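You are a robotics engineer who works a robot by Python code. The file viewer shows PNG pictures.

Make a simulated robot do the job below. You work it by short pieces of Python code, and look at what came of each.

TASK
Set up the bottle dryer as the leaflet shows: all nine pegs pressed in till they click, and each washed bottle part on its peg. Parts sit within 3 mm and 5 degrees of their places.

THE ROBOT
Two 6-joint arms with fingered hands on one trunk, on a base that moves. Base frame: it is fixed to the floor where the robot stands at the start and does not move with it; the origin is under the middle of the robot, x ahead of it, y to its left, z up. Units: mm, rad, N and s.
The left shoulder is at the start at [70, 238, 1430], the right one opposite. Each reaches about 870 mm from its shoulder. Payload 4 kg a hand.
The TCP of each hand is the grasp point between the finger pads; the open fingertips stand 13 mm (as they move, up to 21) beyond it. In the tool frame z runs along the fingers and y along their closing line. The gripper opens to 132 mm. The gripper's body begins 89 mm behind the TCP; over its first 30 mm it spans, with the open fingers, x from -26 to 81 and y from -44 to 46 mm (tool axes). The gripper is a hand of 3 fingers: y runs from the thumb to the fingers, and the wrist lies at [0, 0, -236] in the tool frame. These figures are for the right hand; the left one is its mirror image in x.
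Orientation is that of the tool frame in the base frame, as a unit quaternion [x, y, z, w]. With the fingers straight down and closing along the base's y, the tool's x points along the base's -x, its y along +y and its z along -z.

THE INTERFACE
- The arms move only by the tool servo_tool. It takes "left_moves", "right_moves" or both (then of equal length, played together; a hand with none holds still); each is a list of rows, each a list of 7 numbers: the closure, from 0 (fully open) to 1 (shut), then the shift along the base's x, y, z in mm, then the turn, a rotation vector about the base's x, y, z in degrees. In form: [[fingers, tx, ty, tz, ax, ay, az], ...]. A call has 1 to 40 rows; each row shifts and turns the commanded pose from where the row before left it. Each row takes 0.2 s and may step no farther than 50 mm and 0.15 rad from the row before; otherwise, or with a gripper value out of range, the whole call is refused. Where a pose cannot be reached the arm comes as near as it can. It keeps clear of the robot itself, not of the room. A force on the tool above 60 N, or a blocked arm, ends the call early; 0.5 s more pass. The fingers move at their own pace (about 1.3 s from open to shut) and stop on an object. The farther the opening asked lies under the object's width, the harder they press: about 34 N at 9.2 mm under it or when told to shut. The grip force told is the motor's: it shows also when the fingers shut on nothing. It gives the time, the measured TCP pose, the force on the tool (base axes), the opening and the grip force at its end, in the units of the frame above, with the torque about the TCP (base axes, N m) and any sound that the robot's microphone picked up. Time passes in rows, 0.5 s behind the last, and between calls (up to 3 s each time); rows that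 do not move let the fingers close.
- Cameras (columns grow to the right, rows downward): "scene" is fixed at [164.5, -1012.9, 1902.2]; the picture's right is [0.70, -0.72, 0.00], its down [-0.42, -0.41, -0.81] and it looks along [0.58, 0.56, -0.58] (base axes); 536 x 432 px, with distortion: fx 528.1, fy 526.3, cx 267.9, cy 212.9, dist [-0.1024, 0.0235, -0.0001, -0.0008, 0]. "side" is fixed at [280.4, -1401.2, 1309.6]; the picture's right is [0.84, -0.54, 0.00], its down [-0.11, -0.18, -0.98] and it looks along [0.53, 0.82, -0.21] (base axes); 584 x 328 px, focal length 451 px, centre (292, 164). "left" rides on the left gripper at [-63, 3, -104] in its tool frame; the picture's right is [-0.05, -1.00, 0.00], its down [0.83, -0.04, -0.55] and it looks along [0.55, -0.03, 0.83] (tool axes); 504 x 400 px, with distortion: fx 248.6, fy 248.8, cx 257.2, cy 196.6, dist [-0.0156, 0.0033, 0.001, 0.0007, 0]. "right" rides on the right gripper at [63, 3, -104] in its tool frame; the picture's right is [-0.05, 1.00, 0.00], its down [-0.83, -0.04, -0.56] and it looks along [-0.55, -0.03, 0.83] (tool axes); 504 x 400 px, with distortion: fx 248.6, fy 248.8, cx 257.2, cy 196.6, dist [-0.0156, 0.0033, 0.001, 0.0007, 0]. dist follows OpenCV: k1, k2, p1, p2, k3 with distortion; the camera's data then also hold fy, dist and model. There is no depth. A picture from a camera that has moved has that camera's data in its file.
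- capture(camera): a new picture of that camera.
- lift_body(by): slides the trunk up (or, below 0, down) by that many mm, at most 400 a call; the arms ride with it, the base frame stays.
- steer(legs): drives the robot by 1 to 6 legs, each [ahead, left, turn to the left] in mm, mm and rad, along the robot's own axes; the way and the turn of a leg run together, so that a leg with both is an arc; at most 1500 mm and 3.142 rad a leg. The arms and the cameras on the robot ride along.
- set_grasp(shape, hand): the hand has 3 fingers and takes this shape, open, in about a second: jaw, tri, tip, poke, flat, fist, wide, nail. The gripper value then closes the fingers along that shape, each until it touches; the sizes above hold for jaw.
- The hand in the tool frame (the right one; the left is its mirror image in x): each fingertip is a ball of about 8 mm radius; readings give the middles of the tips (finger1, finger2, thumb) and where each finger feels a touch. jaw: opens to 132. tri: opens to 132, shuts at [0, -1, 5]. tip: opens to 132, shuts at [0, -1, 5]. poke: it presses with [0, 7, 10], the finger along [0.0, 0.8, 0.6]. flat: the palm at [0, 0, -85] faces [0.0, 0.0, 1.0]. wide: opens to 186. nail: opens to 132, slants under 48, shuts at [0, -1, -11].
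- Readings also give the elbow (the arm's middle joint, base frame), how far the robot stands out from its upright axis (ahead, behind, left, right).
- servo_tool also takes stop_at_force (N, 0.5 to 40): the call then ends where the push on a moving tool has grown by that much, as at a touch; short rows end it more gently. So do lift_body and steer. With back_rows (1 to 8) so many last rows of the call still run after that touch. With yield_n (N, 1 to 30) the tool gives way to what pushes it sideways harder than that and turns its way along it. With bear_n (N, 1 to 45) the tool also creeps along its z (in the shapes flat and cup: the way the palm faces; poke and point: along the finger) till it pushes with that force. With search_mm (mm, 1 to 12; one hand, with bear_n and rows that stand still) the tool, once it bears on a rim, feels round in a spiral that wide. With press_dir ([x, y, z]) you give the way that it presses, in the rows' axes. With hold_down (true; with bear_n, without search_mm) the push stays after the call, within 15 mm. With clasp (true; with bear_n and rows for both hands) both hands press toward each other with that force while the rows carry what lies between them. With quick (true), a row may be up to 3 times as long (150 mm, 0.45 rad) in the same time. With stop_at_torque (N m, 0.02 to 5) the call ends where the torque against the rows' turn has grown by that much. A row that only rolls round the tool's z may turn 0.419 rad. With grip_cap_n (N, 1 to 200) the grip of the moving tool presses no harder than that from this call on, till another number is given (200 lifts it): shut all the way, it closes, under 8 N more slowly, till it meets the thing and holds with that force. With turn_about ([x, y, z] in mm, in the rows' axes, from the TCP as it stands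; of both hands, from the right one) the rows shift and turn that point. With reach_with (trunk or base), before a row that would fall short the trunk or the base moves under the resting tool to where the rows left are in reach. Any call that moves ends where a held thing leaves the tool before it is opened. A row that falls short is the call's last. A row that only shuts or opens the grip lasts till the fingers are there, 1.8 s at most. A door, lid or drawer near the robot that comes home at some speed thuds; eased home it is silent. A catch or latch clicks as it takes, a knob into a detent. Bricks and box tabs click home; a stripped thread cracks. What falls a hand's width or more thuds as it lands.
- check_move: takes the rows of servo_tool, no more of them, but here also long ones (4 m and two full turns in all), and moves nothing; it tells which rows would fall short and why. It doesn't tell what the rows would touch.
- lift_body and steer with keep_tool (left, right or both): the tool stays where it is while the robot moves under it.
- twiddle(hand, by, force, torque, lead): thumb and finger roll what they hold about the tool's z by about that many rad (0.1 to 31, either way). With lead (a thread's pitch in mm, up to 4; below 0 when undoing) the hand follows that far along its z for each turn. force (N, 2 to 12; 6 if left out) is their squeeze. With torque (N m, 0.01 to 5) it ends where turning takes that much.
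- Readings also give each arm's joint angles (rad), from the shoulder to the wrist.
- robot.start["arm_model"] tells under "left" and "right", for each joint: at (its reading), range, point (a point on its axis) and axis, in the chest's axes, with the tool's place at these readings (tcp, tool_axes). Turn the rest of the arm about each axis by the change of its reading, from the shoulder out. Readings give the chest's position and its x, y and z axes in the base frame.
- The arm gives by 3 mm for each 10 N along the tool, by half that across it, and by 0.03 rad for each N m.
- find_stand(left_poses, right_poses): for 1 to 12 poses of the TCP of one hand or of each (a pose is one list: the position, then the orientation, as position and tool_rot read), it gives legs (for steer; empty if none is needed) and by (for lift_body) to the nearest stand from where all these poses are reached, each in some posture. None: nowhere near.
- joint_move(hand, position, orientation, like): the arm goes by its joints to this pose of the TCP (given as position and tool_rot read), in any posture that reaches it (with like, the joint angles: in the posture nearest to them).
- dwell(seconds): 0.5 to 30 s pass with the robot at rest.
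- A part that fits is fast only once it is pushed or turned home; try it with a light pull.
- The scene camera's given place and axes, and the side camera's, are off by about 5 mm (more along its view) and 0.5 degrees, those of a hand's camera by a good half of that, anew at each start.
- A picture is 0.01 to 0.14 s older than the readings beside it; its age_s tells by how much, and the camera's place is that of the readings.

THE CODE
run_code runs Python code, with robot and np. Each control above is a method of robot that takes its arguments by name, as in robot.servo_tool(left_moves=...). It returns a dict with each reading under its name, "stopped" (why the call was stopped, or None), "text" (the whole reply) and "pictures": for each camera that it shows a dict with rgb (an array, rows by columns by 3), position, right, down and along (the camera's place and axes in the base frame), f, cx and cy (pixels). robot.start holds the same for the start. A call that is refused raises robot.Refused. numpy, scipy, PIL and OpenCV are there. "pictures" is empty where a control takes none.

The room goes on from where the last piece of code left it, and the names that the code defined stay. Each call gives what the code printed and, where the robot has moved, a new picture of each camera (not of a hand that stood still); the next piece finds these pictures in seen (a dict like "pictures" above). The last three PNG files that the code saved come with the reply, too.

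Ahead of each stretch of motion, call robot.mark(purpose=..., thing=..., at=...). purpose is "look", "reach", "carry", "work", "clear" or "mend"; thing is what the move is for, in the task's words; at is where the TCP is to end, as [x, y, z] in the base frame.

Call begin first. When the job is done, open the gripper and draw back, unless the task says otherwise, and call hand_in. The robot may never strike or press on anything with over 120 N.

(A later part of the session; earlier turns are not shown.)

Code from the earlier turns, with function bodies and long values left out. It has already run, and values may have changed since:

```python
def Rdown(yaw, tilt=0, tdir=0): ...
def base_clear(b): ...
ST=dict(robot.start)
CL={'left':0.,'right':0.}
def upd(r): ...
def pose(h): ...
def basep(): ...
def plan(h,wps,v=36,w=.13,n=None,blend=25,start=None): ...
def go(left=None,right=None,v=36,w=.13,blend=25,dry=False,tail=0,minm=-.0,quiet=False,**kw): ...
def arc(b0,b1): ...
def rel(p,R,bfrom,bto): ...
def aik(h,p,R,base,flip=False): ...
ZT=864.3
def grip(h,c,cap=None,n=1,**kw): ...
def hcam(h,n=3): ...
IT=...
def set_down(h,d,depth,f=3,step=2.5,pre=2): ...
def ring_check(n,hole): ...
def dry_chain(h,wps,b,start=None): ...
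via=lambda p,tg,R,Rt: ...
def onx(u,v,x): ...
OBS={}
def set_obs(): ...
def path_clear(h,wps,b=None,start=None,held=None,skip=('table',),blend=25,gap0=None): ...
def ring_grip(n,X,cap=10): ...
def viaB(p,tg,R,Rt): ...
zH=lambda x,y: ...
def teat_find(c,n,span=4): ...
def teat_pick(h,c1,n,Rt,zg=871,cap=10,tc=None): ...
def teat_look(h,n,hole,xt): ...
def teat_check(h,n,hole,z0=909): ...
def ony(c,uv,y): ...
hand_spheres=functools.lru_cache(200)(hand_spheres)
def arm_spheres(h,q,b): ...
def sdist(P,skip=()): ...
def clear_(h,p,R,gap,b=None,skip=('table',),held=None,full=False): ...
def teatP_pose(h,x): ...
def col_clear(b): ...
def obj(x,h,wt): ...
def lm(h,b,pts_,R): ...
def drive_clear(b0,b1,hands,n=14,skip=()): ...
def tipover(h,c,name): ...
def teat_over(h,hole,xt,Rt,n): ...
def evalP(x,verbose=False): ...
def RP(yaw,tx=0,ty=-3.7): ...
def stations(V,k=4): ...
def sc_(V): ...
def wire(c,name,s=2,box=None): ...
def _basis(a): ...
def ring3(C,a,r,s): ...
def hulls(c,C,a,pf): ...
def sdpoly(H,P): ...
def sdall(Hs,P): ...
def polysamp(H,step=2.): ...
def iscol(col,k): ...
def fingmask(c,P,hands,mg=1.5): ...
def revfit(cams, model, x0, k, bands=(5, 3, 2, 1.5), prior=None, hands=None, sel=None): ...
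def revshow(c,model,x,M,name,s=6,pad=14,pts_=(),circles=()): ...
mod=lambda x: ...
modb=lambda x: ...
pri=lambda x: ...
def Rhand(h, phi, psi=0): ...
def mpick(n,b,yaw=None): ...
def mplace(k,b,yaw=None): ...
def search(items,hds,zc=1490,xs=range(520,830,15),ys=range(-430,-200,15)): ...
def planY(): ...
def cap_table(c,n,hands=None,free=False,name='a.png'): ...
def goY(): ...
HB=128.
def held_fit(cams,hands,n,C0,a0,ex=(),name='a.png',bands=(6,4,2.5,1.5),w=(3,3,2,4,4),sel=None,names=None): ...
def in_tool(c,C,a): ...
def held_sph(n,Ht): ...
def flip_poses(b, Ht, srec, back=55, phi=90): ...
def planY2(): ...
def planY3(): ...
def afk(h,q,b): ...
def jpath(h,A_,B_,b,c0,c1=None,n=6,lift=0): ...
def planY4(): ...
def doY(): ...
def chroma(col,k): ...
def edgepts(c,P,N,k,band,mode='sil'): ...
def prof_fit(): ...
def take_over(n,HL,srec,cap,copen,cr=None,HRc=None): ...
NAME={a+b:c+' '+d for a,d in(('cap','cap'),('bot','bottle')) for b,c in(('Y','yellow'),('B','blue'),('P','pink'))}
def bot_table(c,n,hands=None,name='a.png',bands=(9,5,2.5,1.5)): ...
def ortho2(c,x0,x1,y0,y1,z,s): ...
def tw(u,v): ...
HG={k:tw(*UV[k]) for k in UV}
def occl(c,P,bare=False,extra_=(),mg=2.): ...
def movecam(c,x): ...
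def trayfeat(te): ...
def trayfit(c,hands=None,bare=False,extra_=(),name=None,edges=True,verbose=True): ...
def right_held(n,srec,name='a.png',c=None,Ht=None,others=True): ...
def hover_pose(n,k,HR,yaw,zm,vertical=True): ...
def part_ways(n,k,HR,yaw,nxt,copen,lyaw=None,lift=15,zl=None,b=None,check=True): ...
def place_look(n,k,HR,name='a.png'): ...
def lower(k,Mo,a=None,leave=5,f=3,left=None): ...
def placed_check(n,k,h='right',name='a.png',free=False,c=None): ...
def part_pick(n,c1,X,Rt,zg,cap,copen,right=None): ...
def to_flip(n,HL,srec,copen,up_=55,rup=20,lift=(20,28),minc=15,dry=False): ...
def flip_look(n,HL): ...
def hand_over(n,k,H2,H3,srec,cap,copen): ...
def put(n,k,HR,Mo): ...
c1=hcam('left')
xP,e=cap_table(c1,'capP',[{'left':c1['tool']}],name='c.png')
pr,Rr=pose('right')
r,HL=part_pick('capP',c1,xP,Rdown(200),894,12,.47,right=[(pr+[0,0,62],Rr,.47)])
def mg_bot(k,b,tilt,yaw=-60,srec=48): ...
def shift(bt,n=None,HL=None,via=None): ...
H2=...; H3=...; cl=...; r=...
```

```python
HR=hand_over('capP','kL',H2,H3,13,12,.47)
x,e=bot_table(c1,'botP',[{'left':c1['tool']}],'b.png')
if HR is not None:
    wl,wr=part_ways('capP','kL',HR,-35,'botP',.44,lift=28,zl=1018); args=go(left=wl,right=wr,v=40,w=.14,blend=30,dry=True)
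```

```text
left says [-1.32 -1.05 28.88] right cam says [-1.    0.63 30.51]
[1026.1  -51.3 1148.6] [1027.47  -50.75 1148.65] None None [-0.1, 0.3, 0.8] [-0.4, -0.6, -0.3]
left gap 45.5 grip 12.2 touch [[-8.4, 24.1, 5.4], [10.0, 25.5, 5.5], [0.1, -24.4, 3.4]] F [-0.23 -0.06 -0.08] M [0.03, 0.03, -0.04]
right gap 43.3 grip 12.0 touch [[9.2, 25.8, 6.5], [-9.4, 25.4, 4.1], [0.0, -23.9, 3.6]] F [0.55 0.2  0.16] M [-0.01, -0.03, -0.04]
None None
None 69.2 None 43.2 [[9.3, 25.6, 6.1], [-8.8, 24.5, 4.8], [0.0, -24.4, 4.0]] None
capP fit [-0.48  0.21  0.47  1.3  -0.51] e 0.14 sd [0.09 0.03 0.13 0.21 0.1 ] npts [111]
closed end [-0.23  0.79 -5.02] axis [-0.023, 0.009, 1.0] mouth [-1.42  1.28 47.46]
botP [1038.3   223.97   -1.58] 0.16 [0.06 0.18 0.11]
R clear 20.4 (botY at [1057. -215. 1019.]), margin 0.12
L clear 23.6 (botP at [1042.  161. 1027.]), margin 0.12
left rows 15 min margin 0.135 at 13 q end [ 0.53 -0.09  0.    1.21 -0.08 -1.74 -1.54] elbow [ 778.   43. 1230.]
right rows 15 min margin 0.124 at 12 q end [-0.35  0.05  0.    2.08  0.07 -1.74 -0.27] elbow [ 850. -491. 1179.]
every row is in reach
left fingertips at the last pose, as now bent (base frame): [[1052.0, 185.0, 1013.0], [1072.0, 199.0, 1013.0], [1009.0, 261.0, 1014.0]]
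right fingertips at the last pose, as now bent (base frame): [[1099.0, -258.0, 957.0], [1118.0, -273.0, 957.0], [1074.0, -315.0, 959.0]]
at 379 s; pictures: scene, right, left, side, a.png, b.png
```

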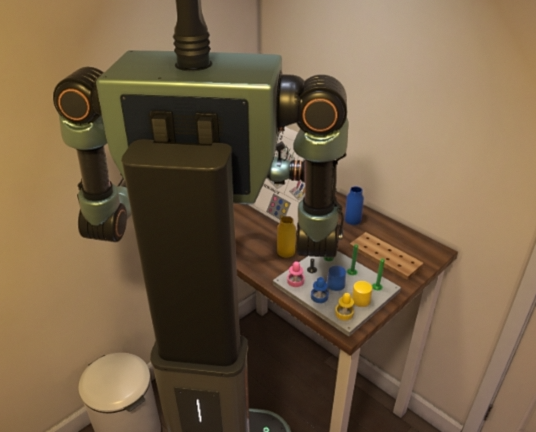

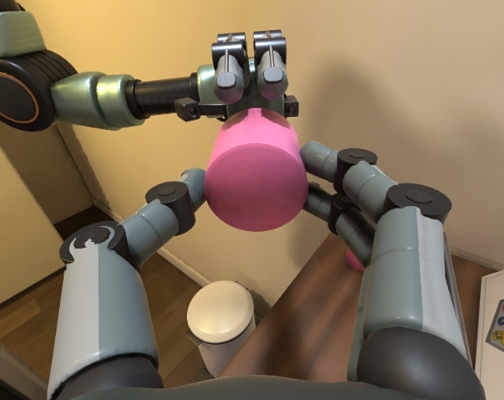

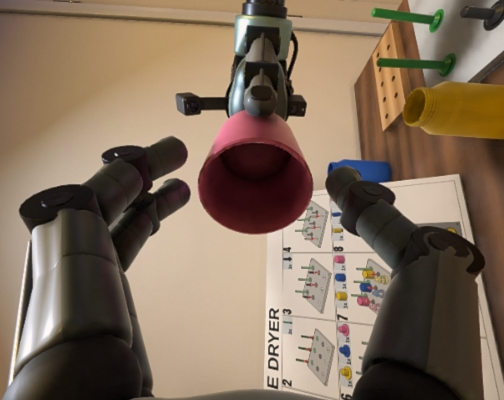

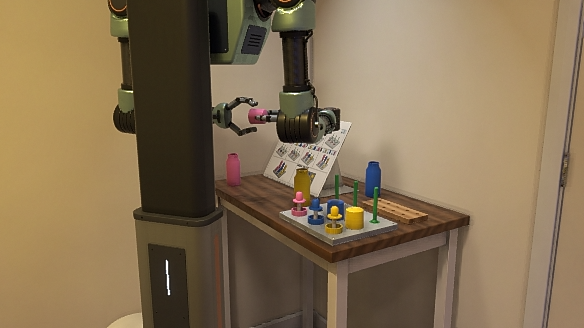

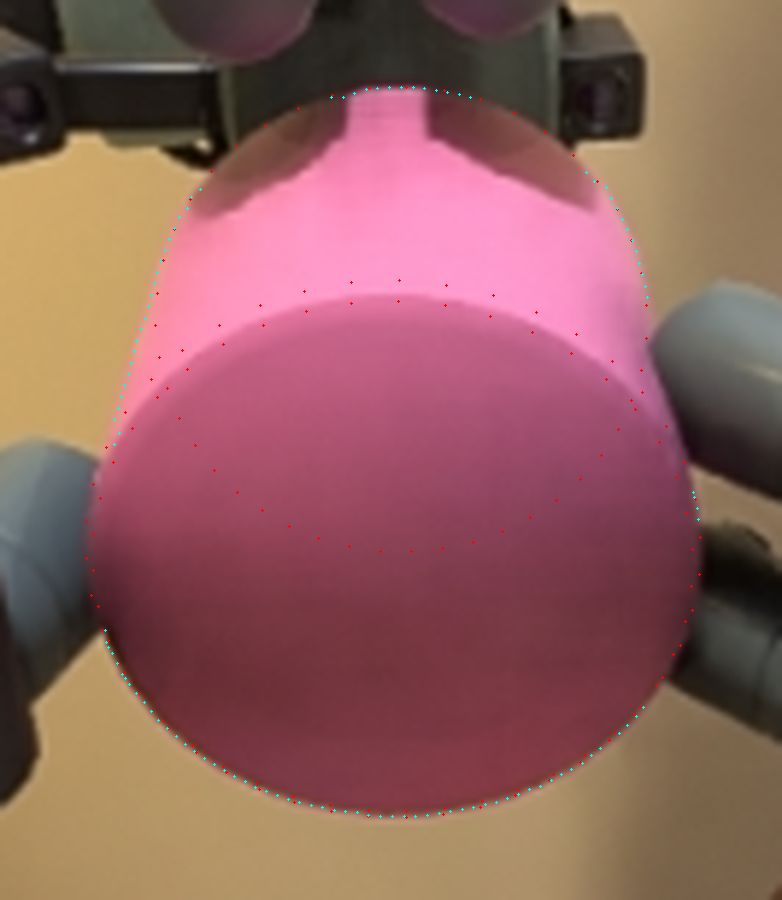

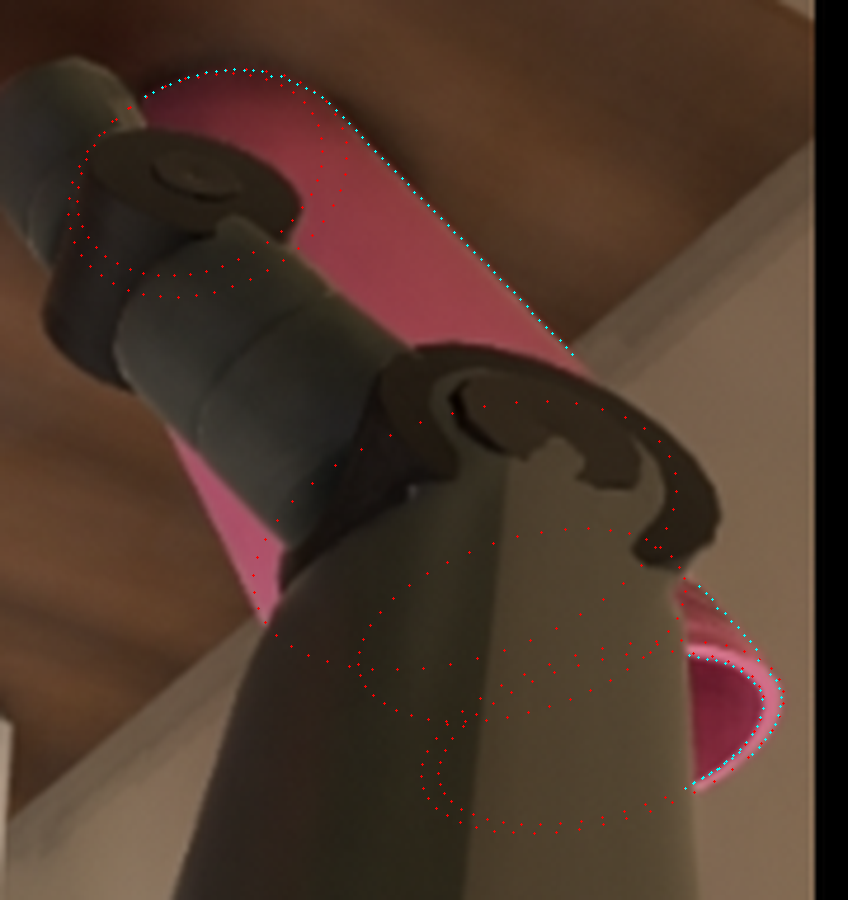

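```python
IT['botP']=(1038,224); OBS['botP']=(*IT['botP'],28.5,976)
wl,wr=part_ways('capP','kL',HR,-35,'botP',.44,lift=36,zl=1020)
r=go(left=wl,right=wr,v=40,w=.14,blend=30,quiet=True); print(r['stopped'],r.get('right_touch'),r.get('heard'),pose('left')[0],pose('right')[0])
HR,Mo,a,cc=place_look('capP','kL',HR)
```

```text
R clear 21.0 (botY at [1057. -216. 1025.]), margin 0.12
L clear 24.9 (botP at [1044.  160. 1028.]), margin 0.12
None [[8.5, 24.7, 6.4], [-9.6, 24.8, 5.6], [-0.5, -23.5, 3.7]] None [1039.6  224.  1019.8] [1091.5 -289.   963.8]
capP fit [-0.02  0.13  0.18 -0.03 -0.12] e 0.17 sd [0.07 0.08 0.15 0.16 0.19] npts [132]
tray lock [ 0.3  -0.11  0.14 -0.17 -1.7   0.14] med 0.06 px {'e0': (44, -0.0), 'e1': (44, -0.0), 'e2': (9, 0.2), 'e3': (30, 0.0), 'gM': (18, -0.1), 'gR': (31, -0.2), 'kL': (4, 0.1)}
in tool [-0.07  0.69 -4.84] [-0.024, 0.011, 1.0] | mouth off peg [2.16 0.54] height 51.7 tilt [0.3 0.3]
at 383 s; pictures: scene, right, left, side, a.png, b.png
```

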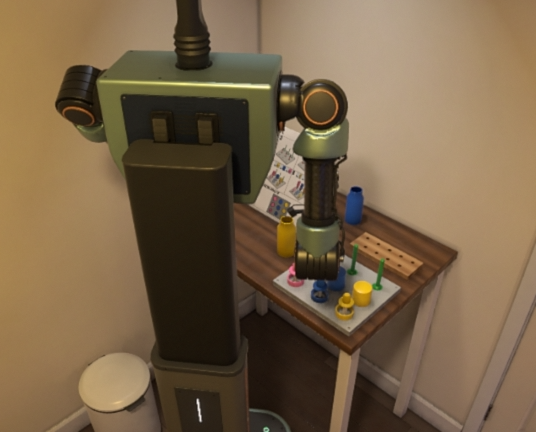

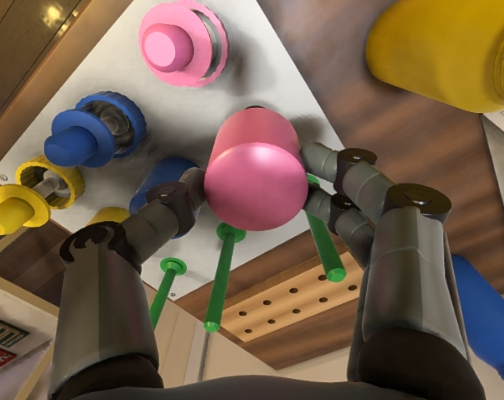

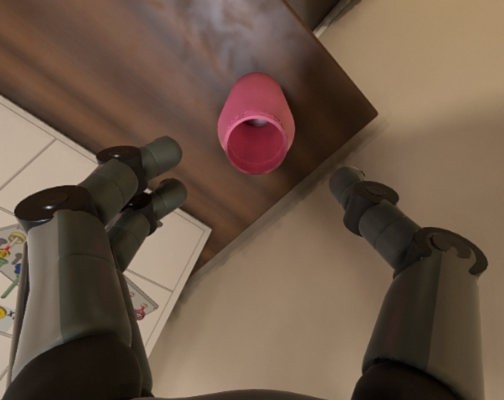

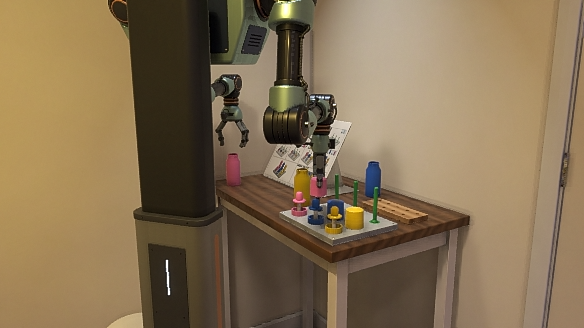

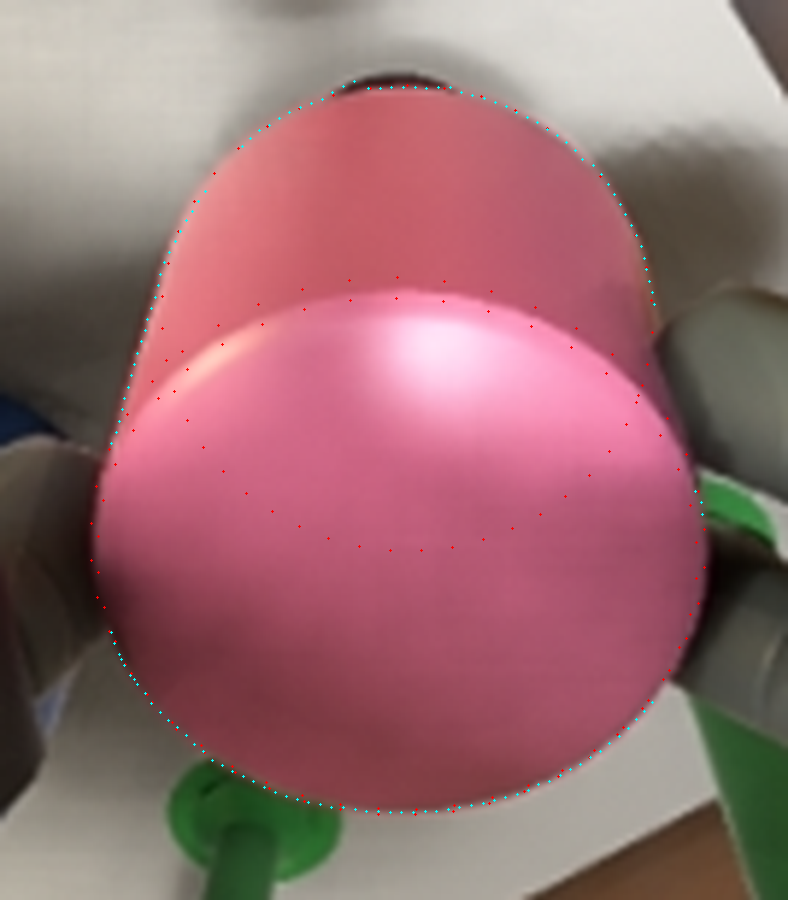

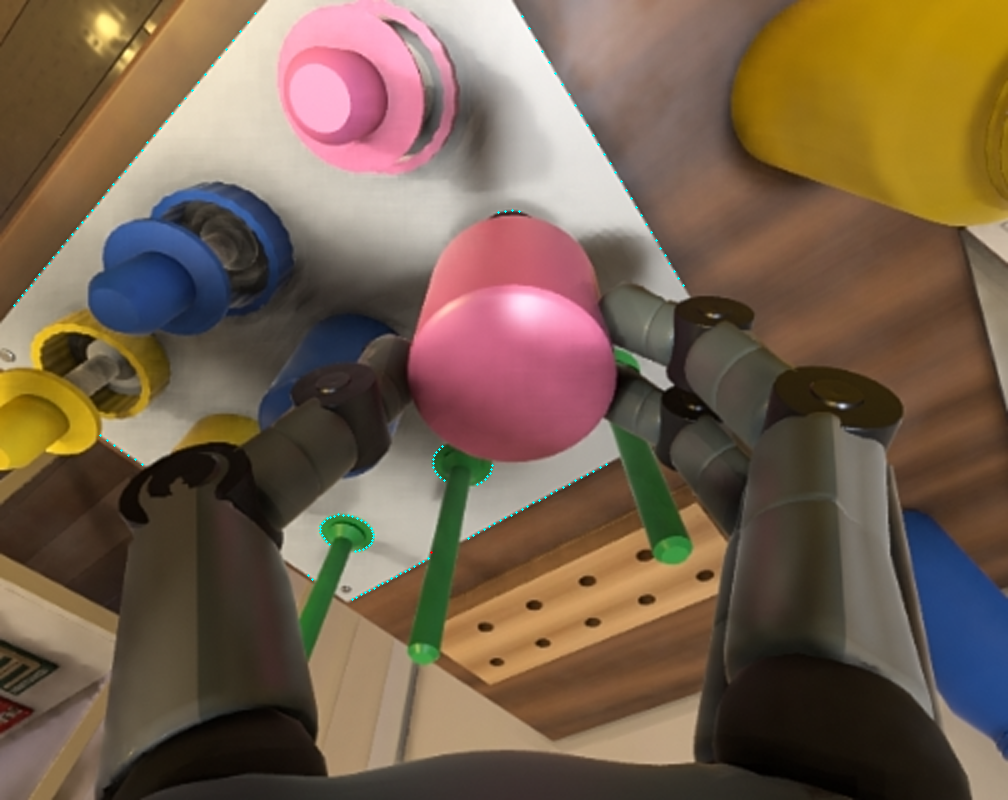

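```python
def put(n,k,HR,Mo,g=.7):
    M1=Mo.copy(); M1[:2]=HG[k]+(Mo[:2]-HG[k])*g
    r=lower(k,M1)
    if r['stopped']: return HR,None
    HR,Mo,a,cc=place_look(n,k,HR)
    if np.linalg.norm(Mo[:2]-HG[k])>2.8 or not 1.5<Mo[2]-ZT<10: return HR,Mo
    r=set_down('right',(HG[k]-Mo[:2])*g,14,f=2,step=1.5,pre=1.5)
    HR,Mo,a,cc=place_look(n,k,HR); return HR,Mo
HR,Mo=put('capP','kL',HR,Mo)
```

```text
[1090.3 -290.9  916.5] None [0.5, -0.6, 0.5] None
capP fit [ 0.02  0.   -0.    0.11  0.05] e 0.15 sd [0.08 0.08 0.15 0.17 0.19] npts [118]
tray lock [ 0.3  -0.15  0.14 -0.58 -0.79 -0.08] med 0.09 px {'e0': (21, -0.0), 'e1': (44, -0.1), 'e2': (8, 0.0), 'e3': (24, -0.0), 'gL': (10, -0.2), 'gM': (30, -0.1), 'gR': (19, -0.2)}
in tool [-0.07  0.73 -4.84] [-0.025, 0.009, 1.0] | mouth off peg [-0.16 -0.93] height 4.5 tilt [0.3 0.2]
down 5.0 [1090.6 -290.1  911.5] F [0.5, -0.1, 1.8] [[9.0, 24.8, 5.8], [-9.3, 25.1, 5.7], [0.9, -24.1, 4.3]] stopped in row 6 (right hand): None
capP fit [ 0.1  -0.06 -0.19  0.78 -0.4 ] e 0.14 sd [0.07 0.07 0.14 0.15 0.17] npts [119]
tray lock [ 0.31 -0.13  0.19 -1.19 -1.27 -0.49] med 0.07 px {'e0': (19, -0.0), 'e1': (45, -0.1), 'e2': (8, 0.1), 'e3': (23, -0.0), 'gL': (12, -0.1), 'gM': (30, -0.1), 'gR': (18, -0.1)}
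in tool [ 0.19  0.87 -5.02] [-0.038, 0.001, 0.999] | mouth off peg [-0.53 -0.61] height -0.5 tilt [ 0.7 -0.6]
at 387 s; pictures: scene, right, side, a.png, b.png
```

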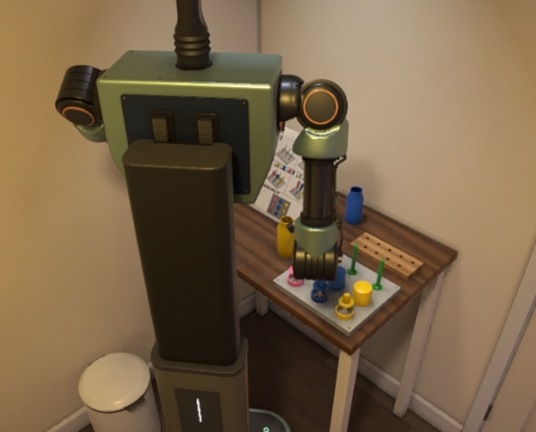

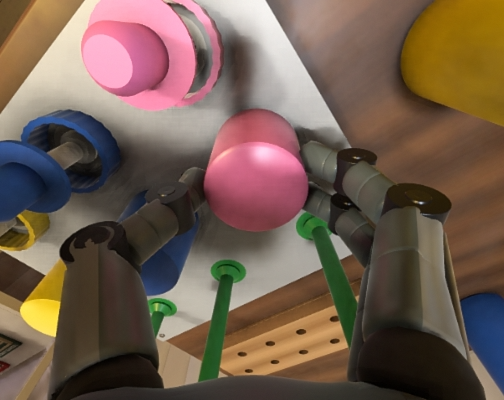

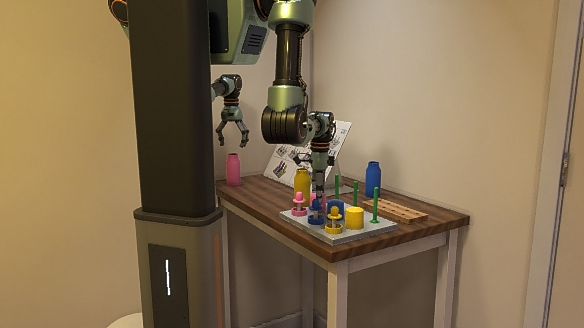

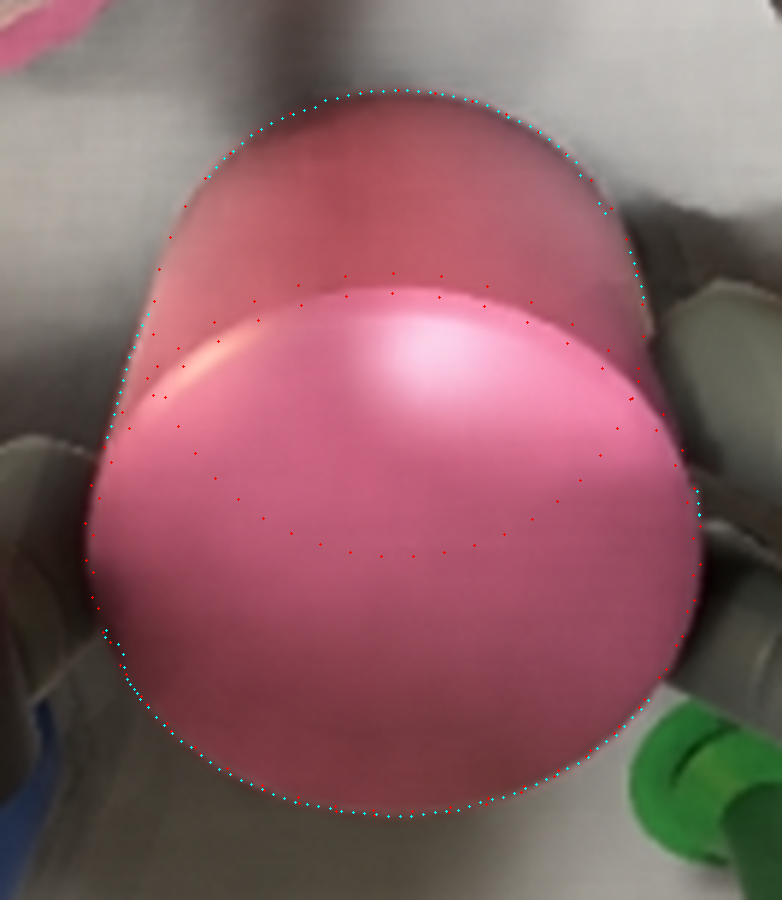

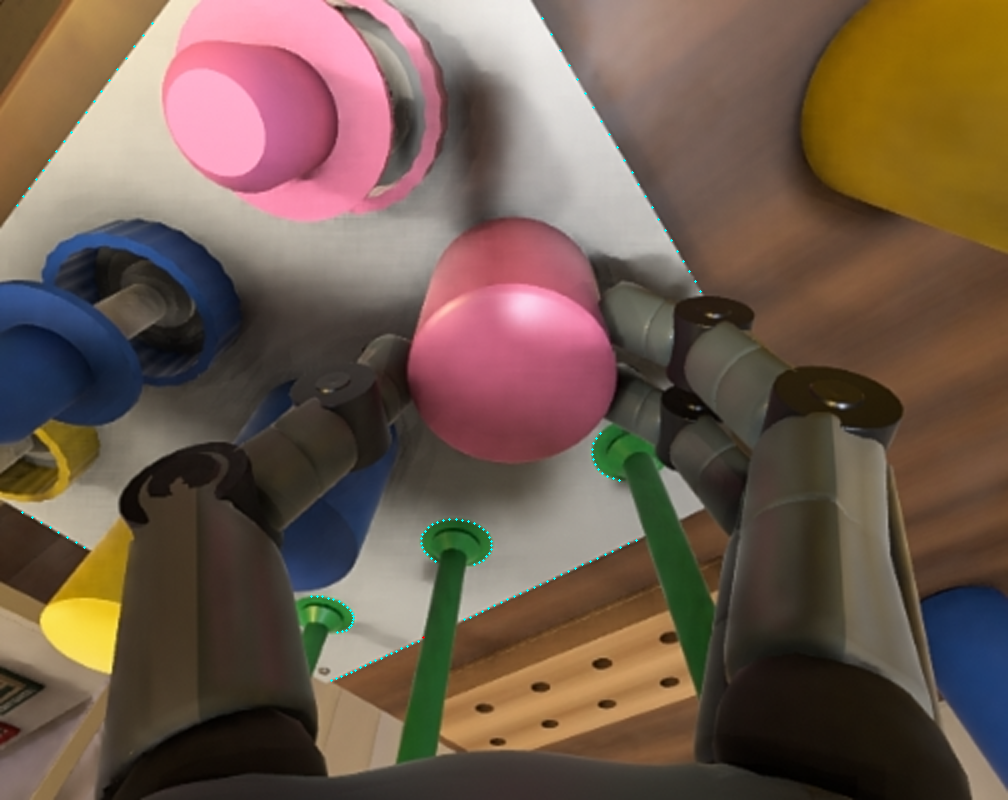

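```python
robot.mark(purpose='clear',thing='pink cap',at=[*HG['kL'],975])
r=grip('right',.47); print(r['right_finger_gap'],r.get('right_touch'),r.get('heard'))
x,ccK=placed_check('capP','kL')
c1=hcam('left'); xP,e=bot_table(c1,'botP',[{'left':c1['tool']}],name='c.png')
# free profile of the yellow bottle from the tray-locked picture plus earlier side view
mod=lambda x:((x[0],x[1],847),(0,0,1),[(x[3]-3,0),(x[3],4),(x[3],x[5]),(x[4],x[6]),(x[4],x[2])],[(x[7],x[2],'up')])
x,e,M,sd=revfit([c1],mod,[*xP[:2],128,28.2,20.1,98,112,18],'P',prior=lambda x:[(x[6]-112)/2,(x[5]-98)/3],hands=[{'left':c1['tool']}]); print(x,e,sd)
x,e,M,sd=revfit([cl],mod,[*IT['botY'],128,28.2,20.1,98,112,18],'Y',prior=lambda x:[(x[6]-112)/4,(x[5]-98)/5],hands=[{'left':cl['tool']}],bands=(7,4,2.5,1.5)); print(x,e,sd); revshow(cl,mod,x,M,'b.png',9)
```

```text
68.7 None None
tray lock [ 0.32 -0.16  0.19 -1.38 -1.28 -0.56] med 0.08 px {'e0': (19, -0.0), 'e1': (46, -0.1), 'e2': (8, -0.0), 'e3': (20, -0.0), 'gL': (19, -0.1), 'gM': (30, -0.1), 'gR': (21, -0.2)}
capP on kL off [-0.71 -0.53] dz -0.92 e 0.24 [0.05 0.04 0.08]
botP [1037.87  222.84    0.49] 0.18 [0.05 0.04 0.15]
[1037.48  222.58  129.96   27.95   19.66  101.32  112.     17.93] 0.11450197548492988 [0.13 0.12 0.44 0.12 0.09 0.67 0.6  0.06]
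[1109.01 -163.99  129.89   27.96   20.14   98.89  111.47   17.61] 0.19705542018992123 [1.45 1.24 1.16 0.19 0.16 1.48 1.26 0.16]
at 388 s; pictures: scene, right, side, a.png, c.png, b.png
```

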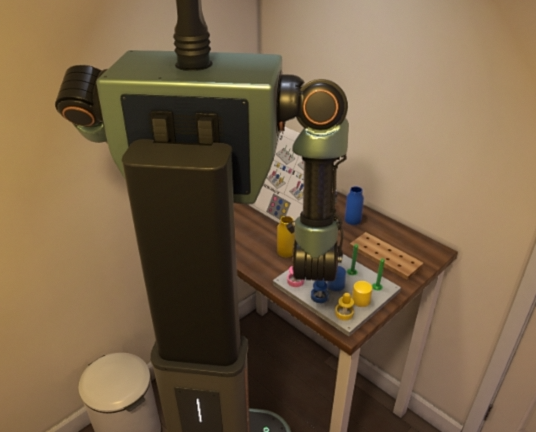

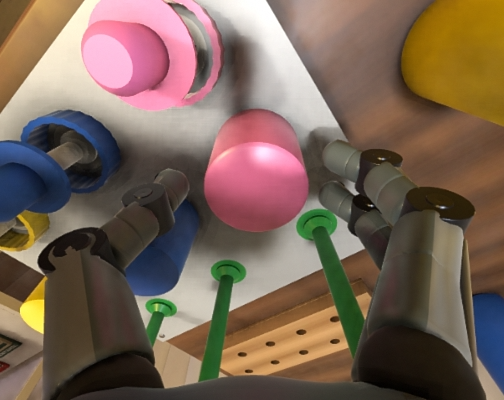

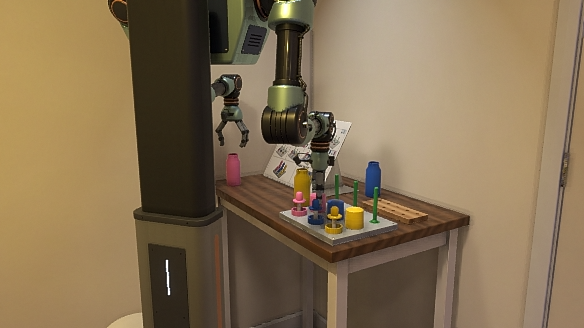

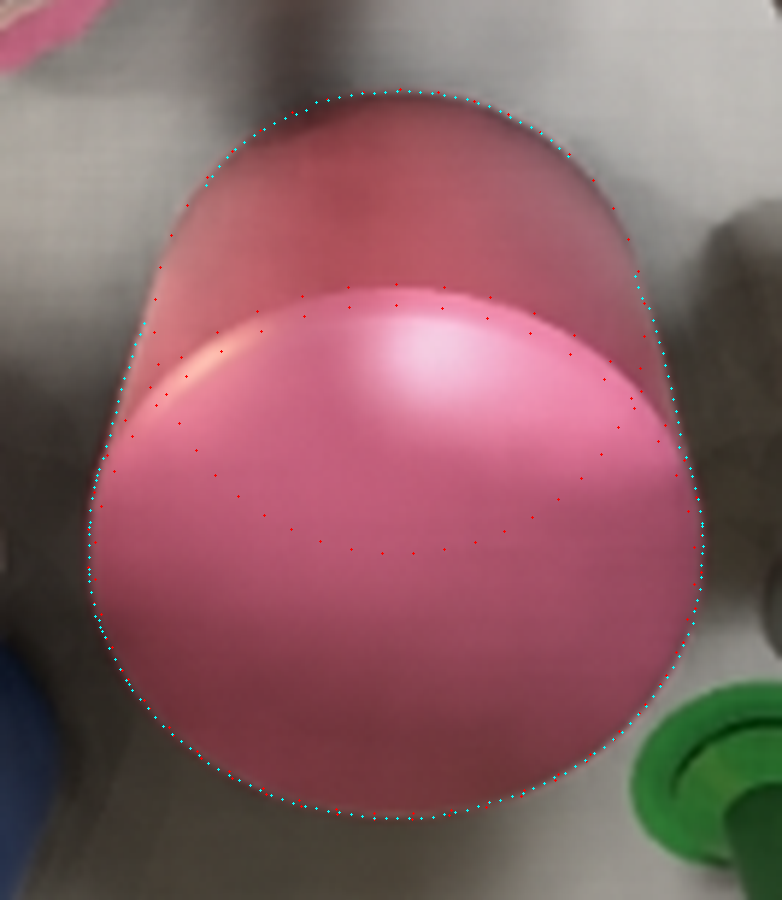

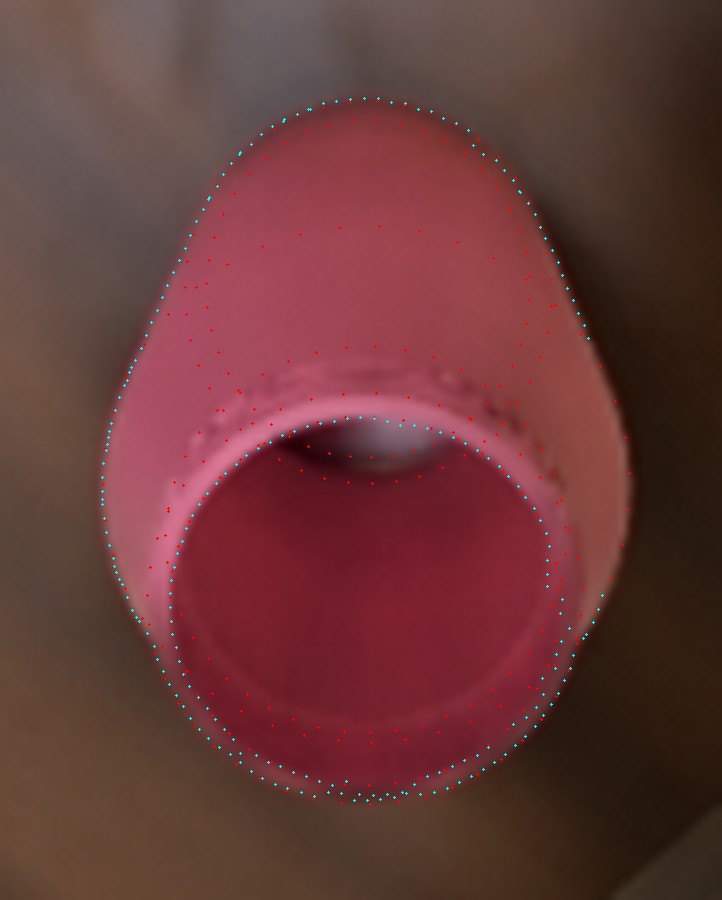

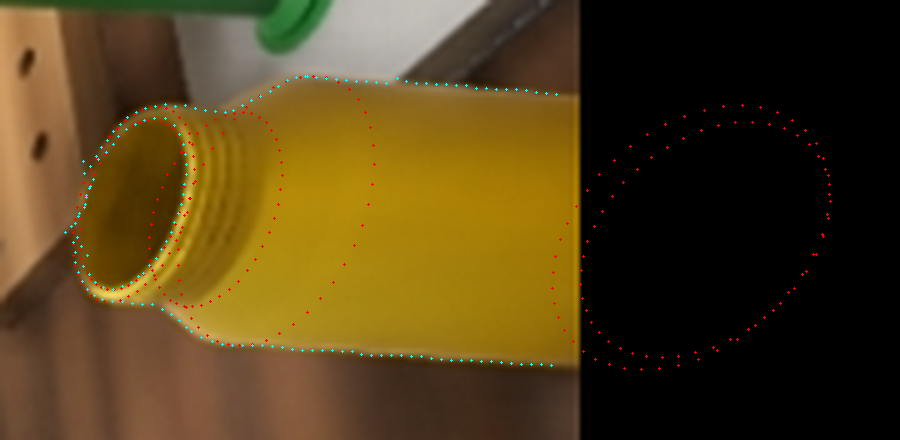

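```python
BOT=[(25.,0),(28.,4),(28.,99),(20.,112),(20.,128.5)]; HB=128.5
pr,Rr=pose('right')
r,HL=part_pick('botP',c1,xP,Rdown(217),940,15,.44,right=[(pr+[0,0,66],Rr,.44)])
to_flip('botP',HL,46,.44,up_=50,dry=True)
```

```text
L clear 80.1 (wallL at [1040.  224. 1020.]), margin 0.13
[1036.6  222.7  939.1] F [0.5, 0.5, -0.2] None None
gap 48.5 grip 15.1 tips [[-11.9, 32.0, 5.8], [11.7, 32.2, 4.0], [0.1, -33.1, 4.8]] touch [[-9.9, 26.3, 4.8], [9.6, 27.6, 4.9], [-1.1, -26.0, 4.3]] F [-0.08  0.1  -0.02] None None
botP fit [ 0.43  0.21 -0.19 -0.29 -0.43] e 0.17 sd [0.03 0.03 0.04 0.03 0.03] npts [191, 131]
in tool [ 0.89  0.29 92.24] [0.001, 0.008, -1.0]
L clear 82.8 (wallL at [1037.  223.  939.]), margin 0.12 
R clear 20.3 (botY at [1067. -234. 1008.]), margin 0.15
at 393 s; pictures: scene, right, left, side, a.png
```

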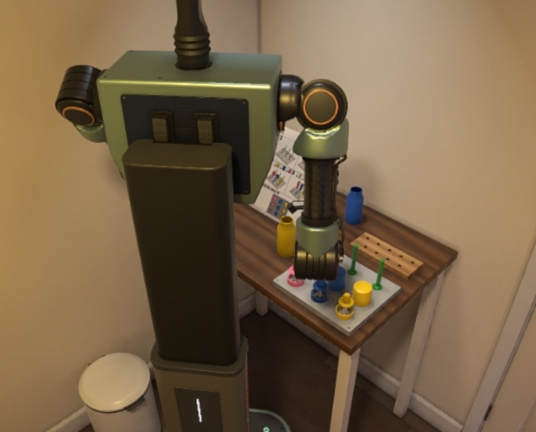

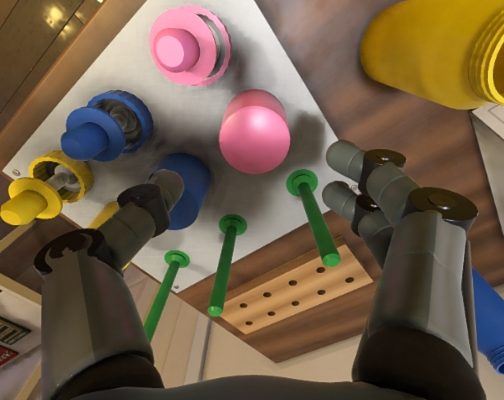

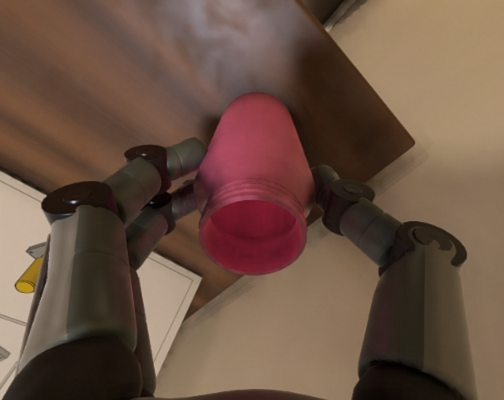

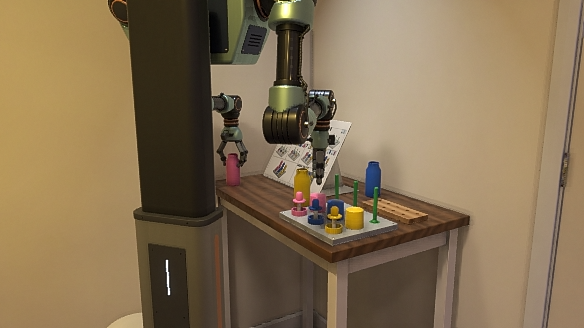

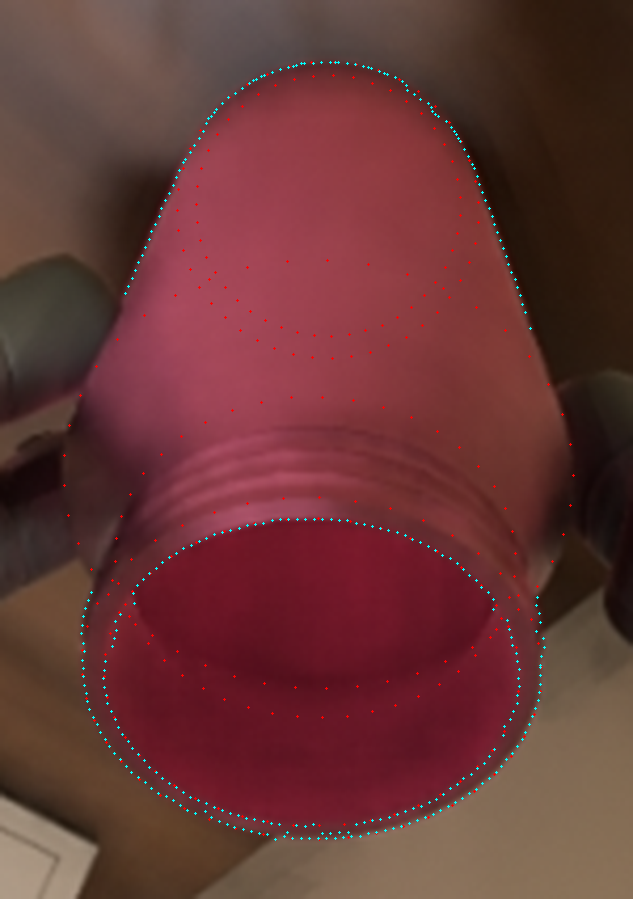

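```python
def mutual(wl,wr,hl=None,hr=None,v=40,w=.14,blend=30):
    n=max(len(plan(h,x,v,w,blend=blend)[0]) for h,x in(('left',wl),('right',wr))); S={}
    for h,x,hs in(('left',wl,hl),('right',wr,hr)):
        rows,Pp,RR=plan(h,x,v,w,n,blend); s=hand_spheres(h,round(ST[h+'_finger_gap'])); s=s if hs is None else np.vstack([s,hs]); S[h]=[(s[:,:3]@R.T+p,s[:,3]) for p,R in zip(Pp,RR)]
    return [round(float((np.linalg.norm(a[0][:,None]-b[0][None],axis=2)-a[1][:,None]-b[1][None]).min())) for a,b in zip(S['left'],S['right'])]
def to_flip(n,HL,srec,copen,up_=55,rup=20,lift=(20,28),minc=15,dry=False,back=None):
    b=basep(); pl,Rl=pose('left'); pr,Rr=pose('right'); Hs=(np.array([0,.55,HL[0][2]-3]),np.array([0,0,-1.])); L,G,Rd=flip_poses(b,Hs,srec,back=back or (38 if n[0]=='c' else 74))
    s1=(pl+[0,0,up_],Rl); wl=([(*s1,1)] if up_ else [])+jpath('left',s1,L,b,1,lift=lift[0])
    s2=(pr+[0,0,rup],Rr); wr=([(*s2,CL['right'])] if rup else [])+jpath('right',s2,Rd,b,CL['right'],copen,lift=lift[1])
    a=path_clear('left',wl,held=held_sph(n,HL),gap0=ST['left_finger_gap'],blend=30); c=path_clear('right',wr,skip=(),blend=30); m=mutual(wl,wr,held_sph(n,HL)); print('L',a,'\nR',c,'\nmutual',m)
    if dry: return
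    assert min(float(a.split()[1]),float(c.split()[1]),min(m))>minc and min(float(a.split()[-1]),float(c.split()[-1]))>0.02
    robot.mark(purpose='carry',thing=NAME[n],at=L[0].tolist())
    r=go(left=wl,right=wr,v=40,w=.14,blend=30,quiet=True); print(r['stopped'],r['left_finger_gap'],r.get('left_touch'),r.get('heard'),r['left_ft_force']); return r
r=to_flip('botP',HL,46,.44,up_=50,rup=25)
H2,H3,cl,cr=flip_look('botP',HL)
```

```text
L clear 82.8 (wallL at [1037.  223.  939.]), margin 0.12 
R clear 24.1 (botY at [1068. -238. 1011.]), margin 0.13 
mutual [392, 392, 381, 347, 306, 267, 226, 186, 144, 105, 69, 35, 8, 9, 16, 23]
Traceback (most recent call last):
  File "code155", line 15, in <module>
    r=to_flip('botP',HL,46,.44,up_=50,rup=25)
  File "code155", line 12, in to_flip
    assert min(float(a.split()[1]),float(c.split()[1]),min(m))>minc and min(float(a.split()[-1]),float(c.split()[-1]))>0.02
           ^^^^^^^^^^^^^^^^^^^^^^^^^^^^^^^^^^^^^^^^^^^^^^^^^^^^^^^^^^^^^^^^^^^^^^^^^^^^^^^^^^^^^^^^^^^^^^^^^^^^^^^^^^^^^^^^
AssertionError
at 393 s; pictures: none, as the robot has not moved
```

```python
r=to_flip('botP',HL,46,.44,up_=50,rup=25,back=90)
H2,H3,cl,cr=flip_look('botP',HL)
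```

```text
L clear 82.8 (wallL at [1037.  223.  939.]), margin 0.12 
R clear 23.9 (botY at [1067. -237. 1011.]), margin 0.13 
mutual [392, 392, 381, 348, 308, 270, 230, 191, 149, 110, 74, 42, 19, 22, 30, 36]
None 48.5 [[-9.3, 25.4, 4.5], [9.8, 28.6, 4.5], [-1.1, -27.0, 3.2]] None [0.0, 0.3, 1.3]
botP fit [ 0.06 -0.05 -0.56 -0.02 -0.12] e 0.11 sd [0.03 0.06 0.07 0.04 0.06] npts [172]
left tool [ 0.8  0.2 92.8] [0.003, 0.009, -1.0]
botP fit [ 0.    0.94 -0.86 -0.32  0.65] e 0.08 sd [0.07 0.05 0.14 0.1  0.06] npts [157]
right tool: by left [-2.11  3.46 53.61] by right [-2.49  3.25 52.77] [0.019, -0.015, 1.0]
at 396 s; pictures: scene, right, left, side, a.png, b.png
```

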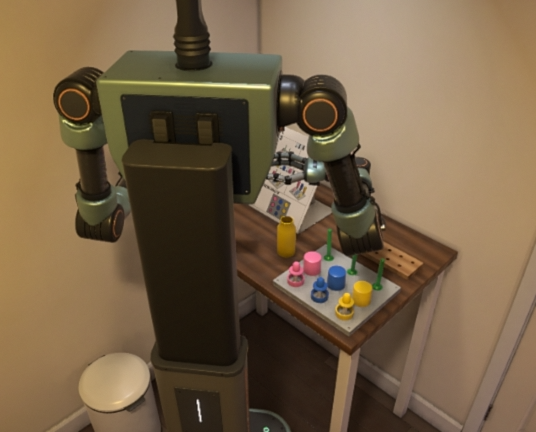

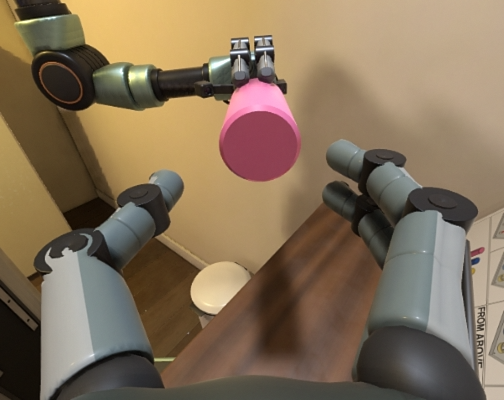

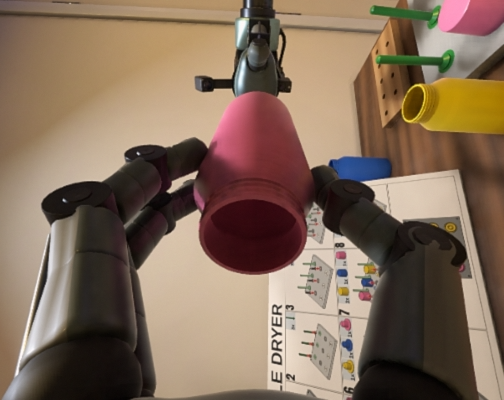

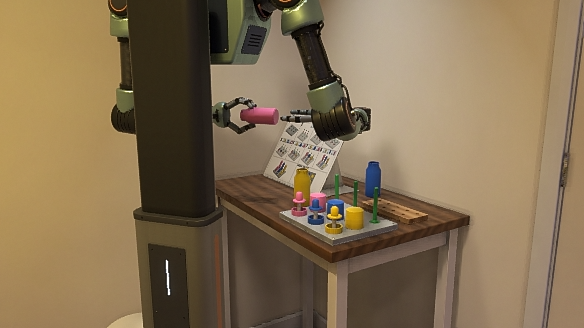

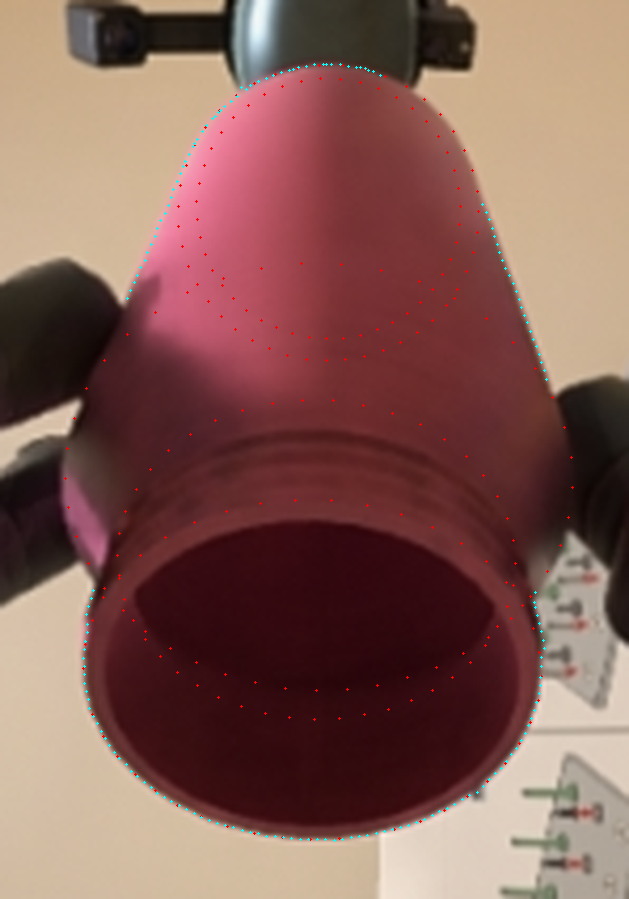

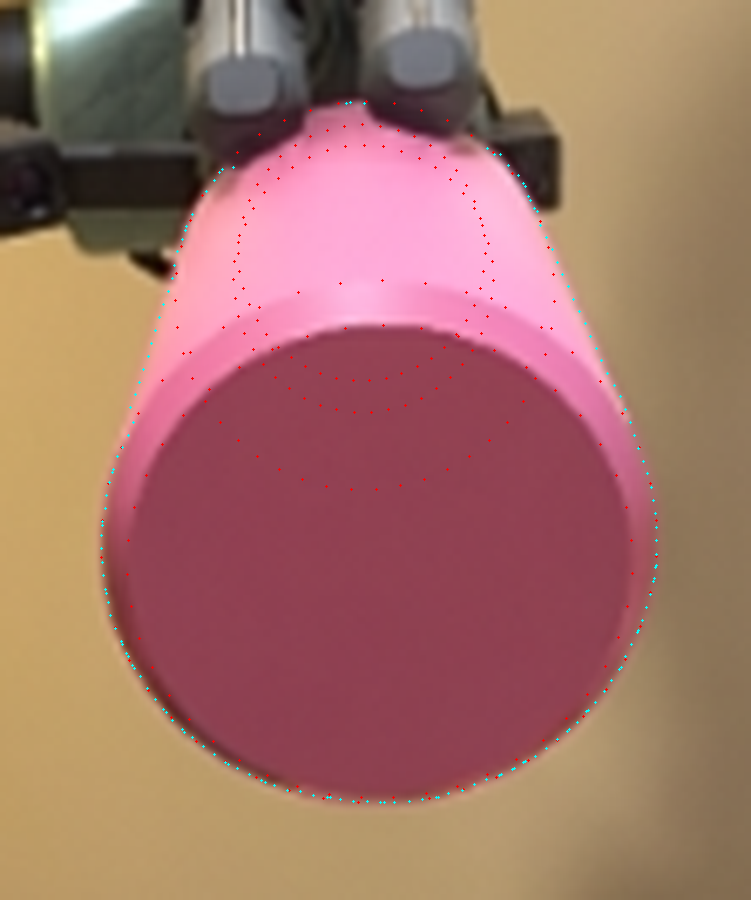

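```python
HR=hand_over('botP','gL',H2,H3,46,15,.44)
IT['botY']=(1112,-164.3); OBS['botY']=(*IT['botY'],28.5,976)
def mpk(n,b):
    return min(aik('left',np.array([*IT[n],z]),Rdown(180+b[2]),b)[1] for z in (940,1018))
res=[]
for hd in (-10,-5,0,5,10,15):
    for bx in range(520,720,15):
        for by in range(-440,-270,15):
            b=(bx,by,hd,1490)
            if base_clear(b)<35: continue
            m1=mpk('botY',b)
            if m1<.05: continue
            m2=min(mg_bot('gR',b,8,yaw=-60)); res.append((round(min(m1,m2),2),b,round(m1,2),m2,round(base_clear(b))))
res.sort(reverse=True)
for x_ in res[:8]: print(x_)
```

```text
left says [-0.36  1.12 49.64] right cam says [-1.19  2.55 49.77]
[1030.2  -55.5 1150.3] [1030.75  -57.63 1151.14] None None [0.0, -0.2, -1.0] [0.8, 0.5, -0.6]
left gap 48.4 grip 15.1 touch [[-9.6, 25.8, 4.8], [10.3, 28.1, 4.4], [-0.1, -26.8, 3.9]] F [-0.09 -0.38 -0.45] M [-0.01, 0.01, 0.0]
right gap 48.4 grip 14.5 touch [[10.3, 27.5, 4.6], [-10.0, 27.5, 4.7], [0.2, -26.0, 3.9]] F [ 0.1   0.23 -0.11] M [-0.01, 0.01, -0.01]
None None
None 72.8 None 48.3 [[10.7, 27.4, 5.1], [-10.5, 26.6, 4.8], [-1.0, -25.8, 3.5]] None
botP fit [-1.04  0.42 -0.53 -0.27 -0.12] e 0.15 sd [0.07 0.03 0.09 0.12 0.05] npts [165]
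closed end [ -0.56   0.69 -39.03] axis [0.005, 0.002, 1.0] mouth [ 0.05  0.96 89.47]
(0.06, (535, -395, 10, 1490), 0.06, 0.09, 159)
(0.06, (535, -410, 10, 1490), 0.09, 0.06, 158)
(0.05, (535, -365, 5, 1490), 0.07, 0.05, 144)
(0.03, (550, -410, 10, 1490), 0.07, 0.03, 143)
(0.03, (535, -425, 10, 1490), 0.11, 0.03, 157)
(0.02, (535, -380, 5, 1490), 0.1, 0.02, 158)
(-0.0, (550, -425, 10, 1490), 0.1, -0.0, 142)
(0.0, (535, -440, 10, 1490), 0.09, 0.0, 157)
at 401 s; pictures: scene, right, left, side, a.png
```

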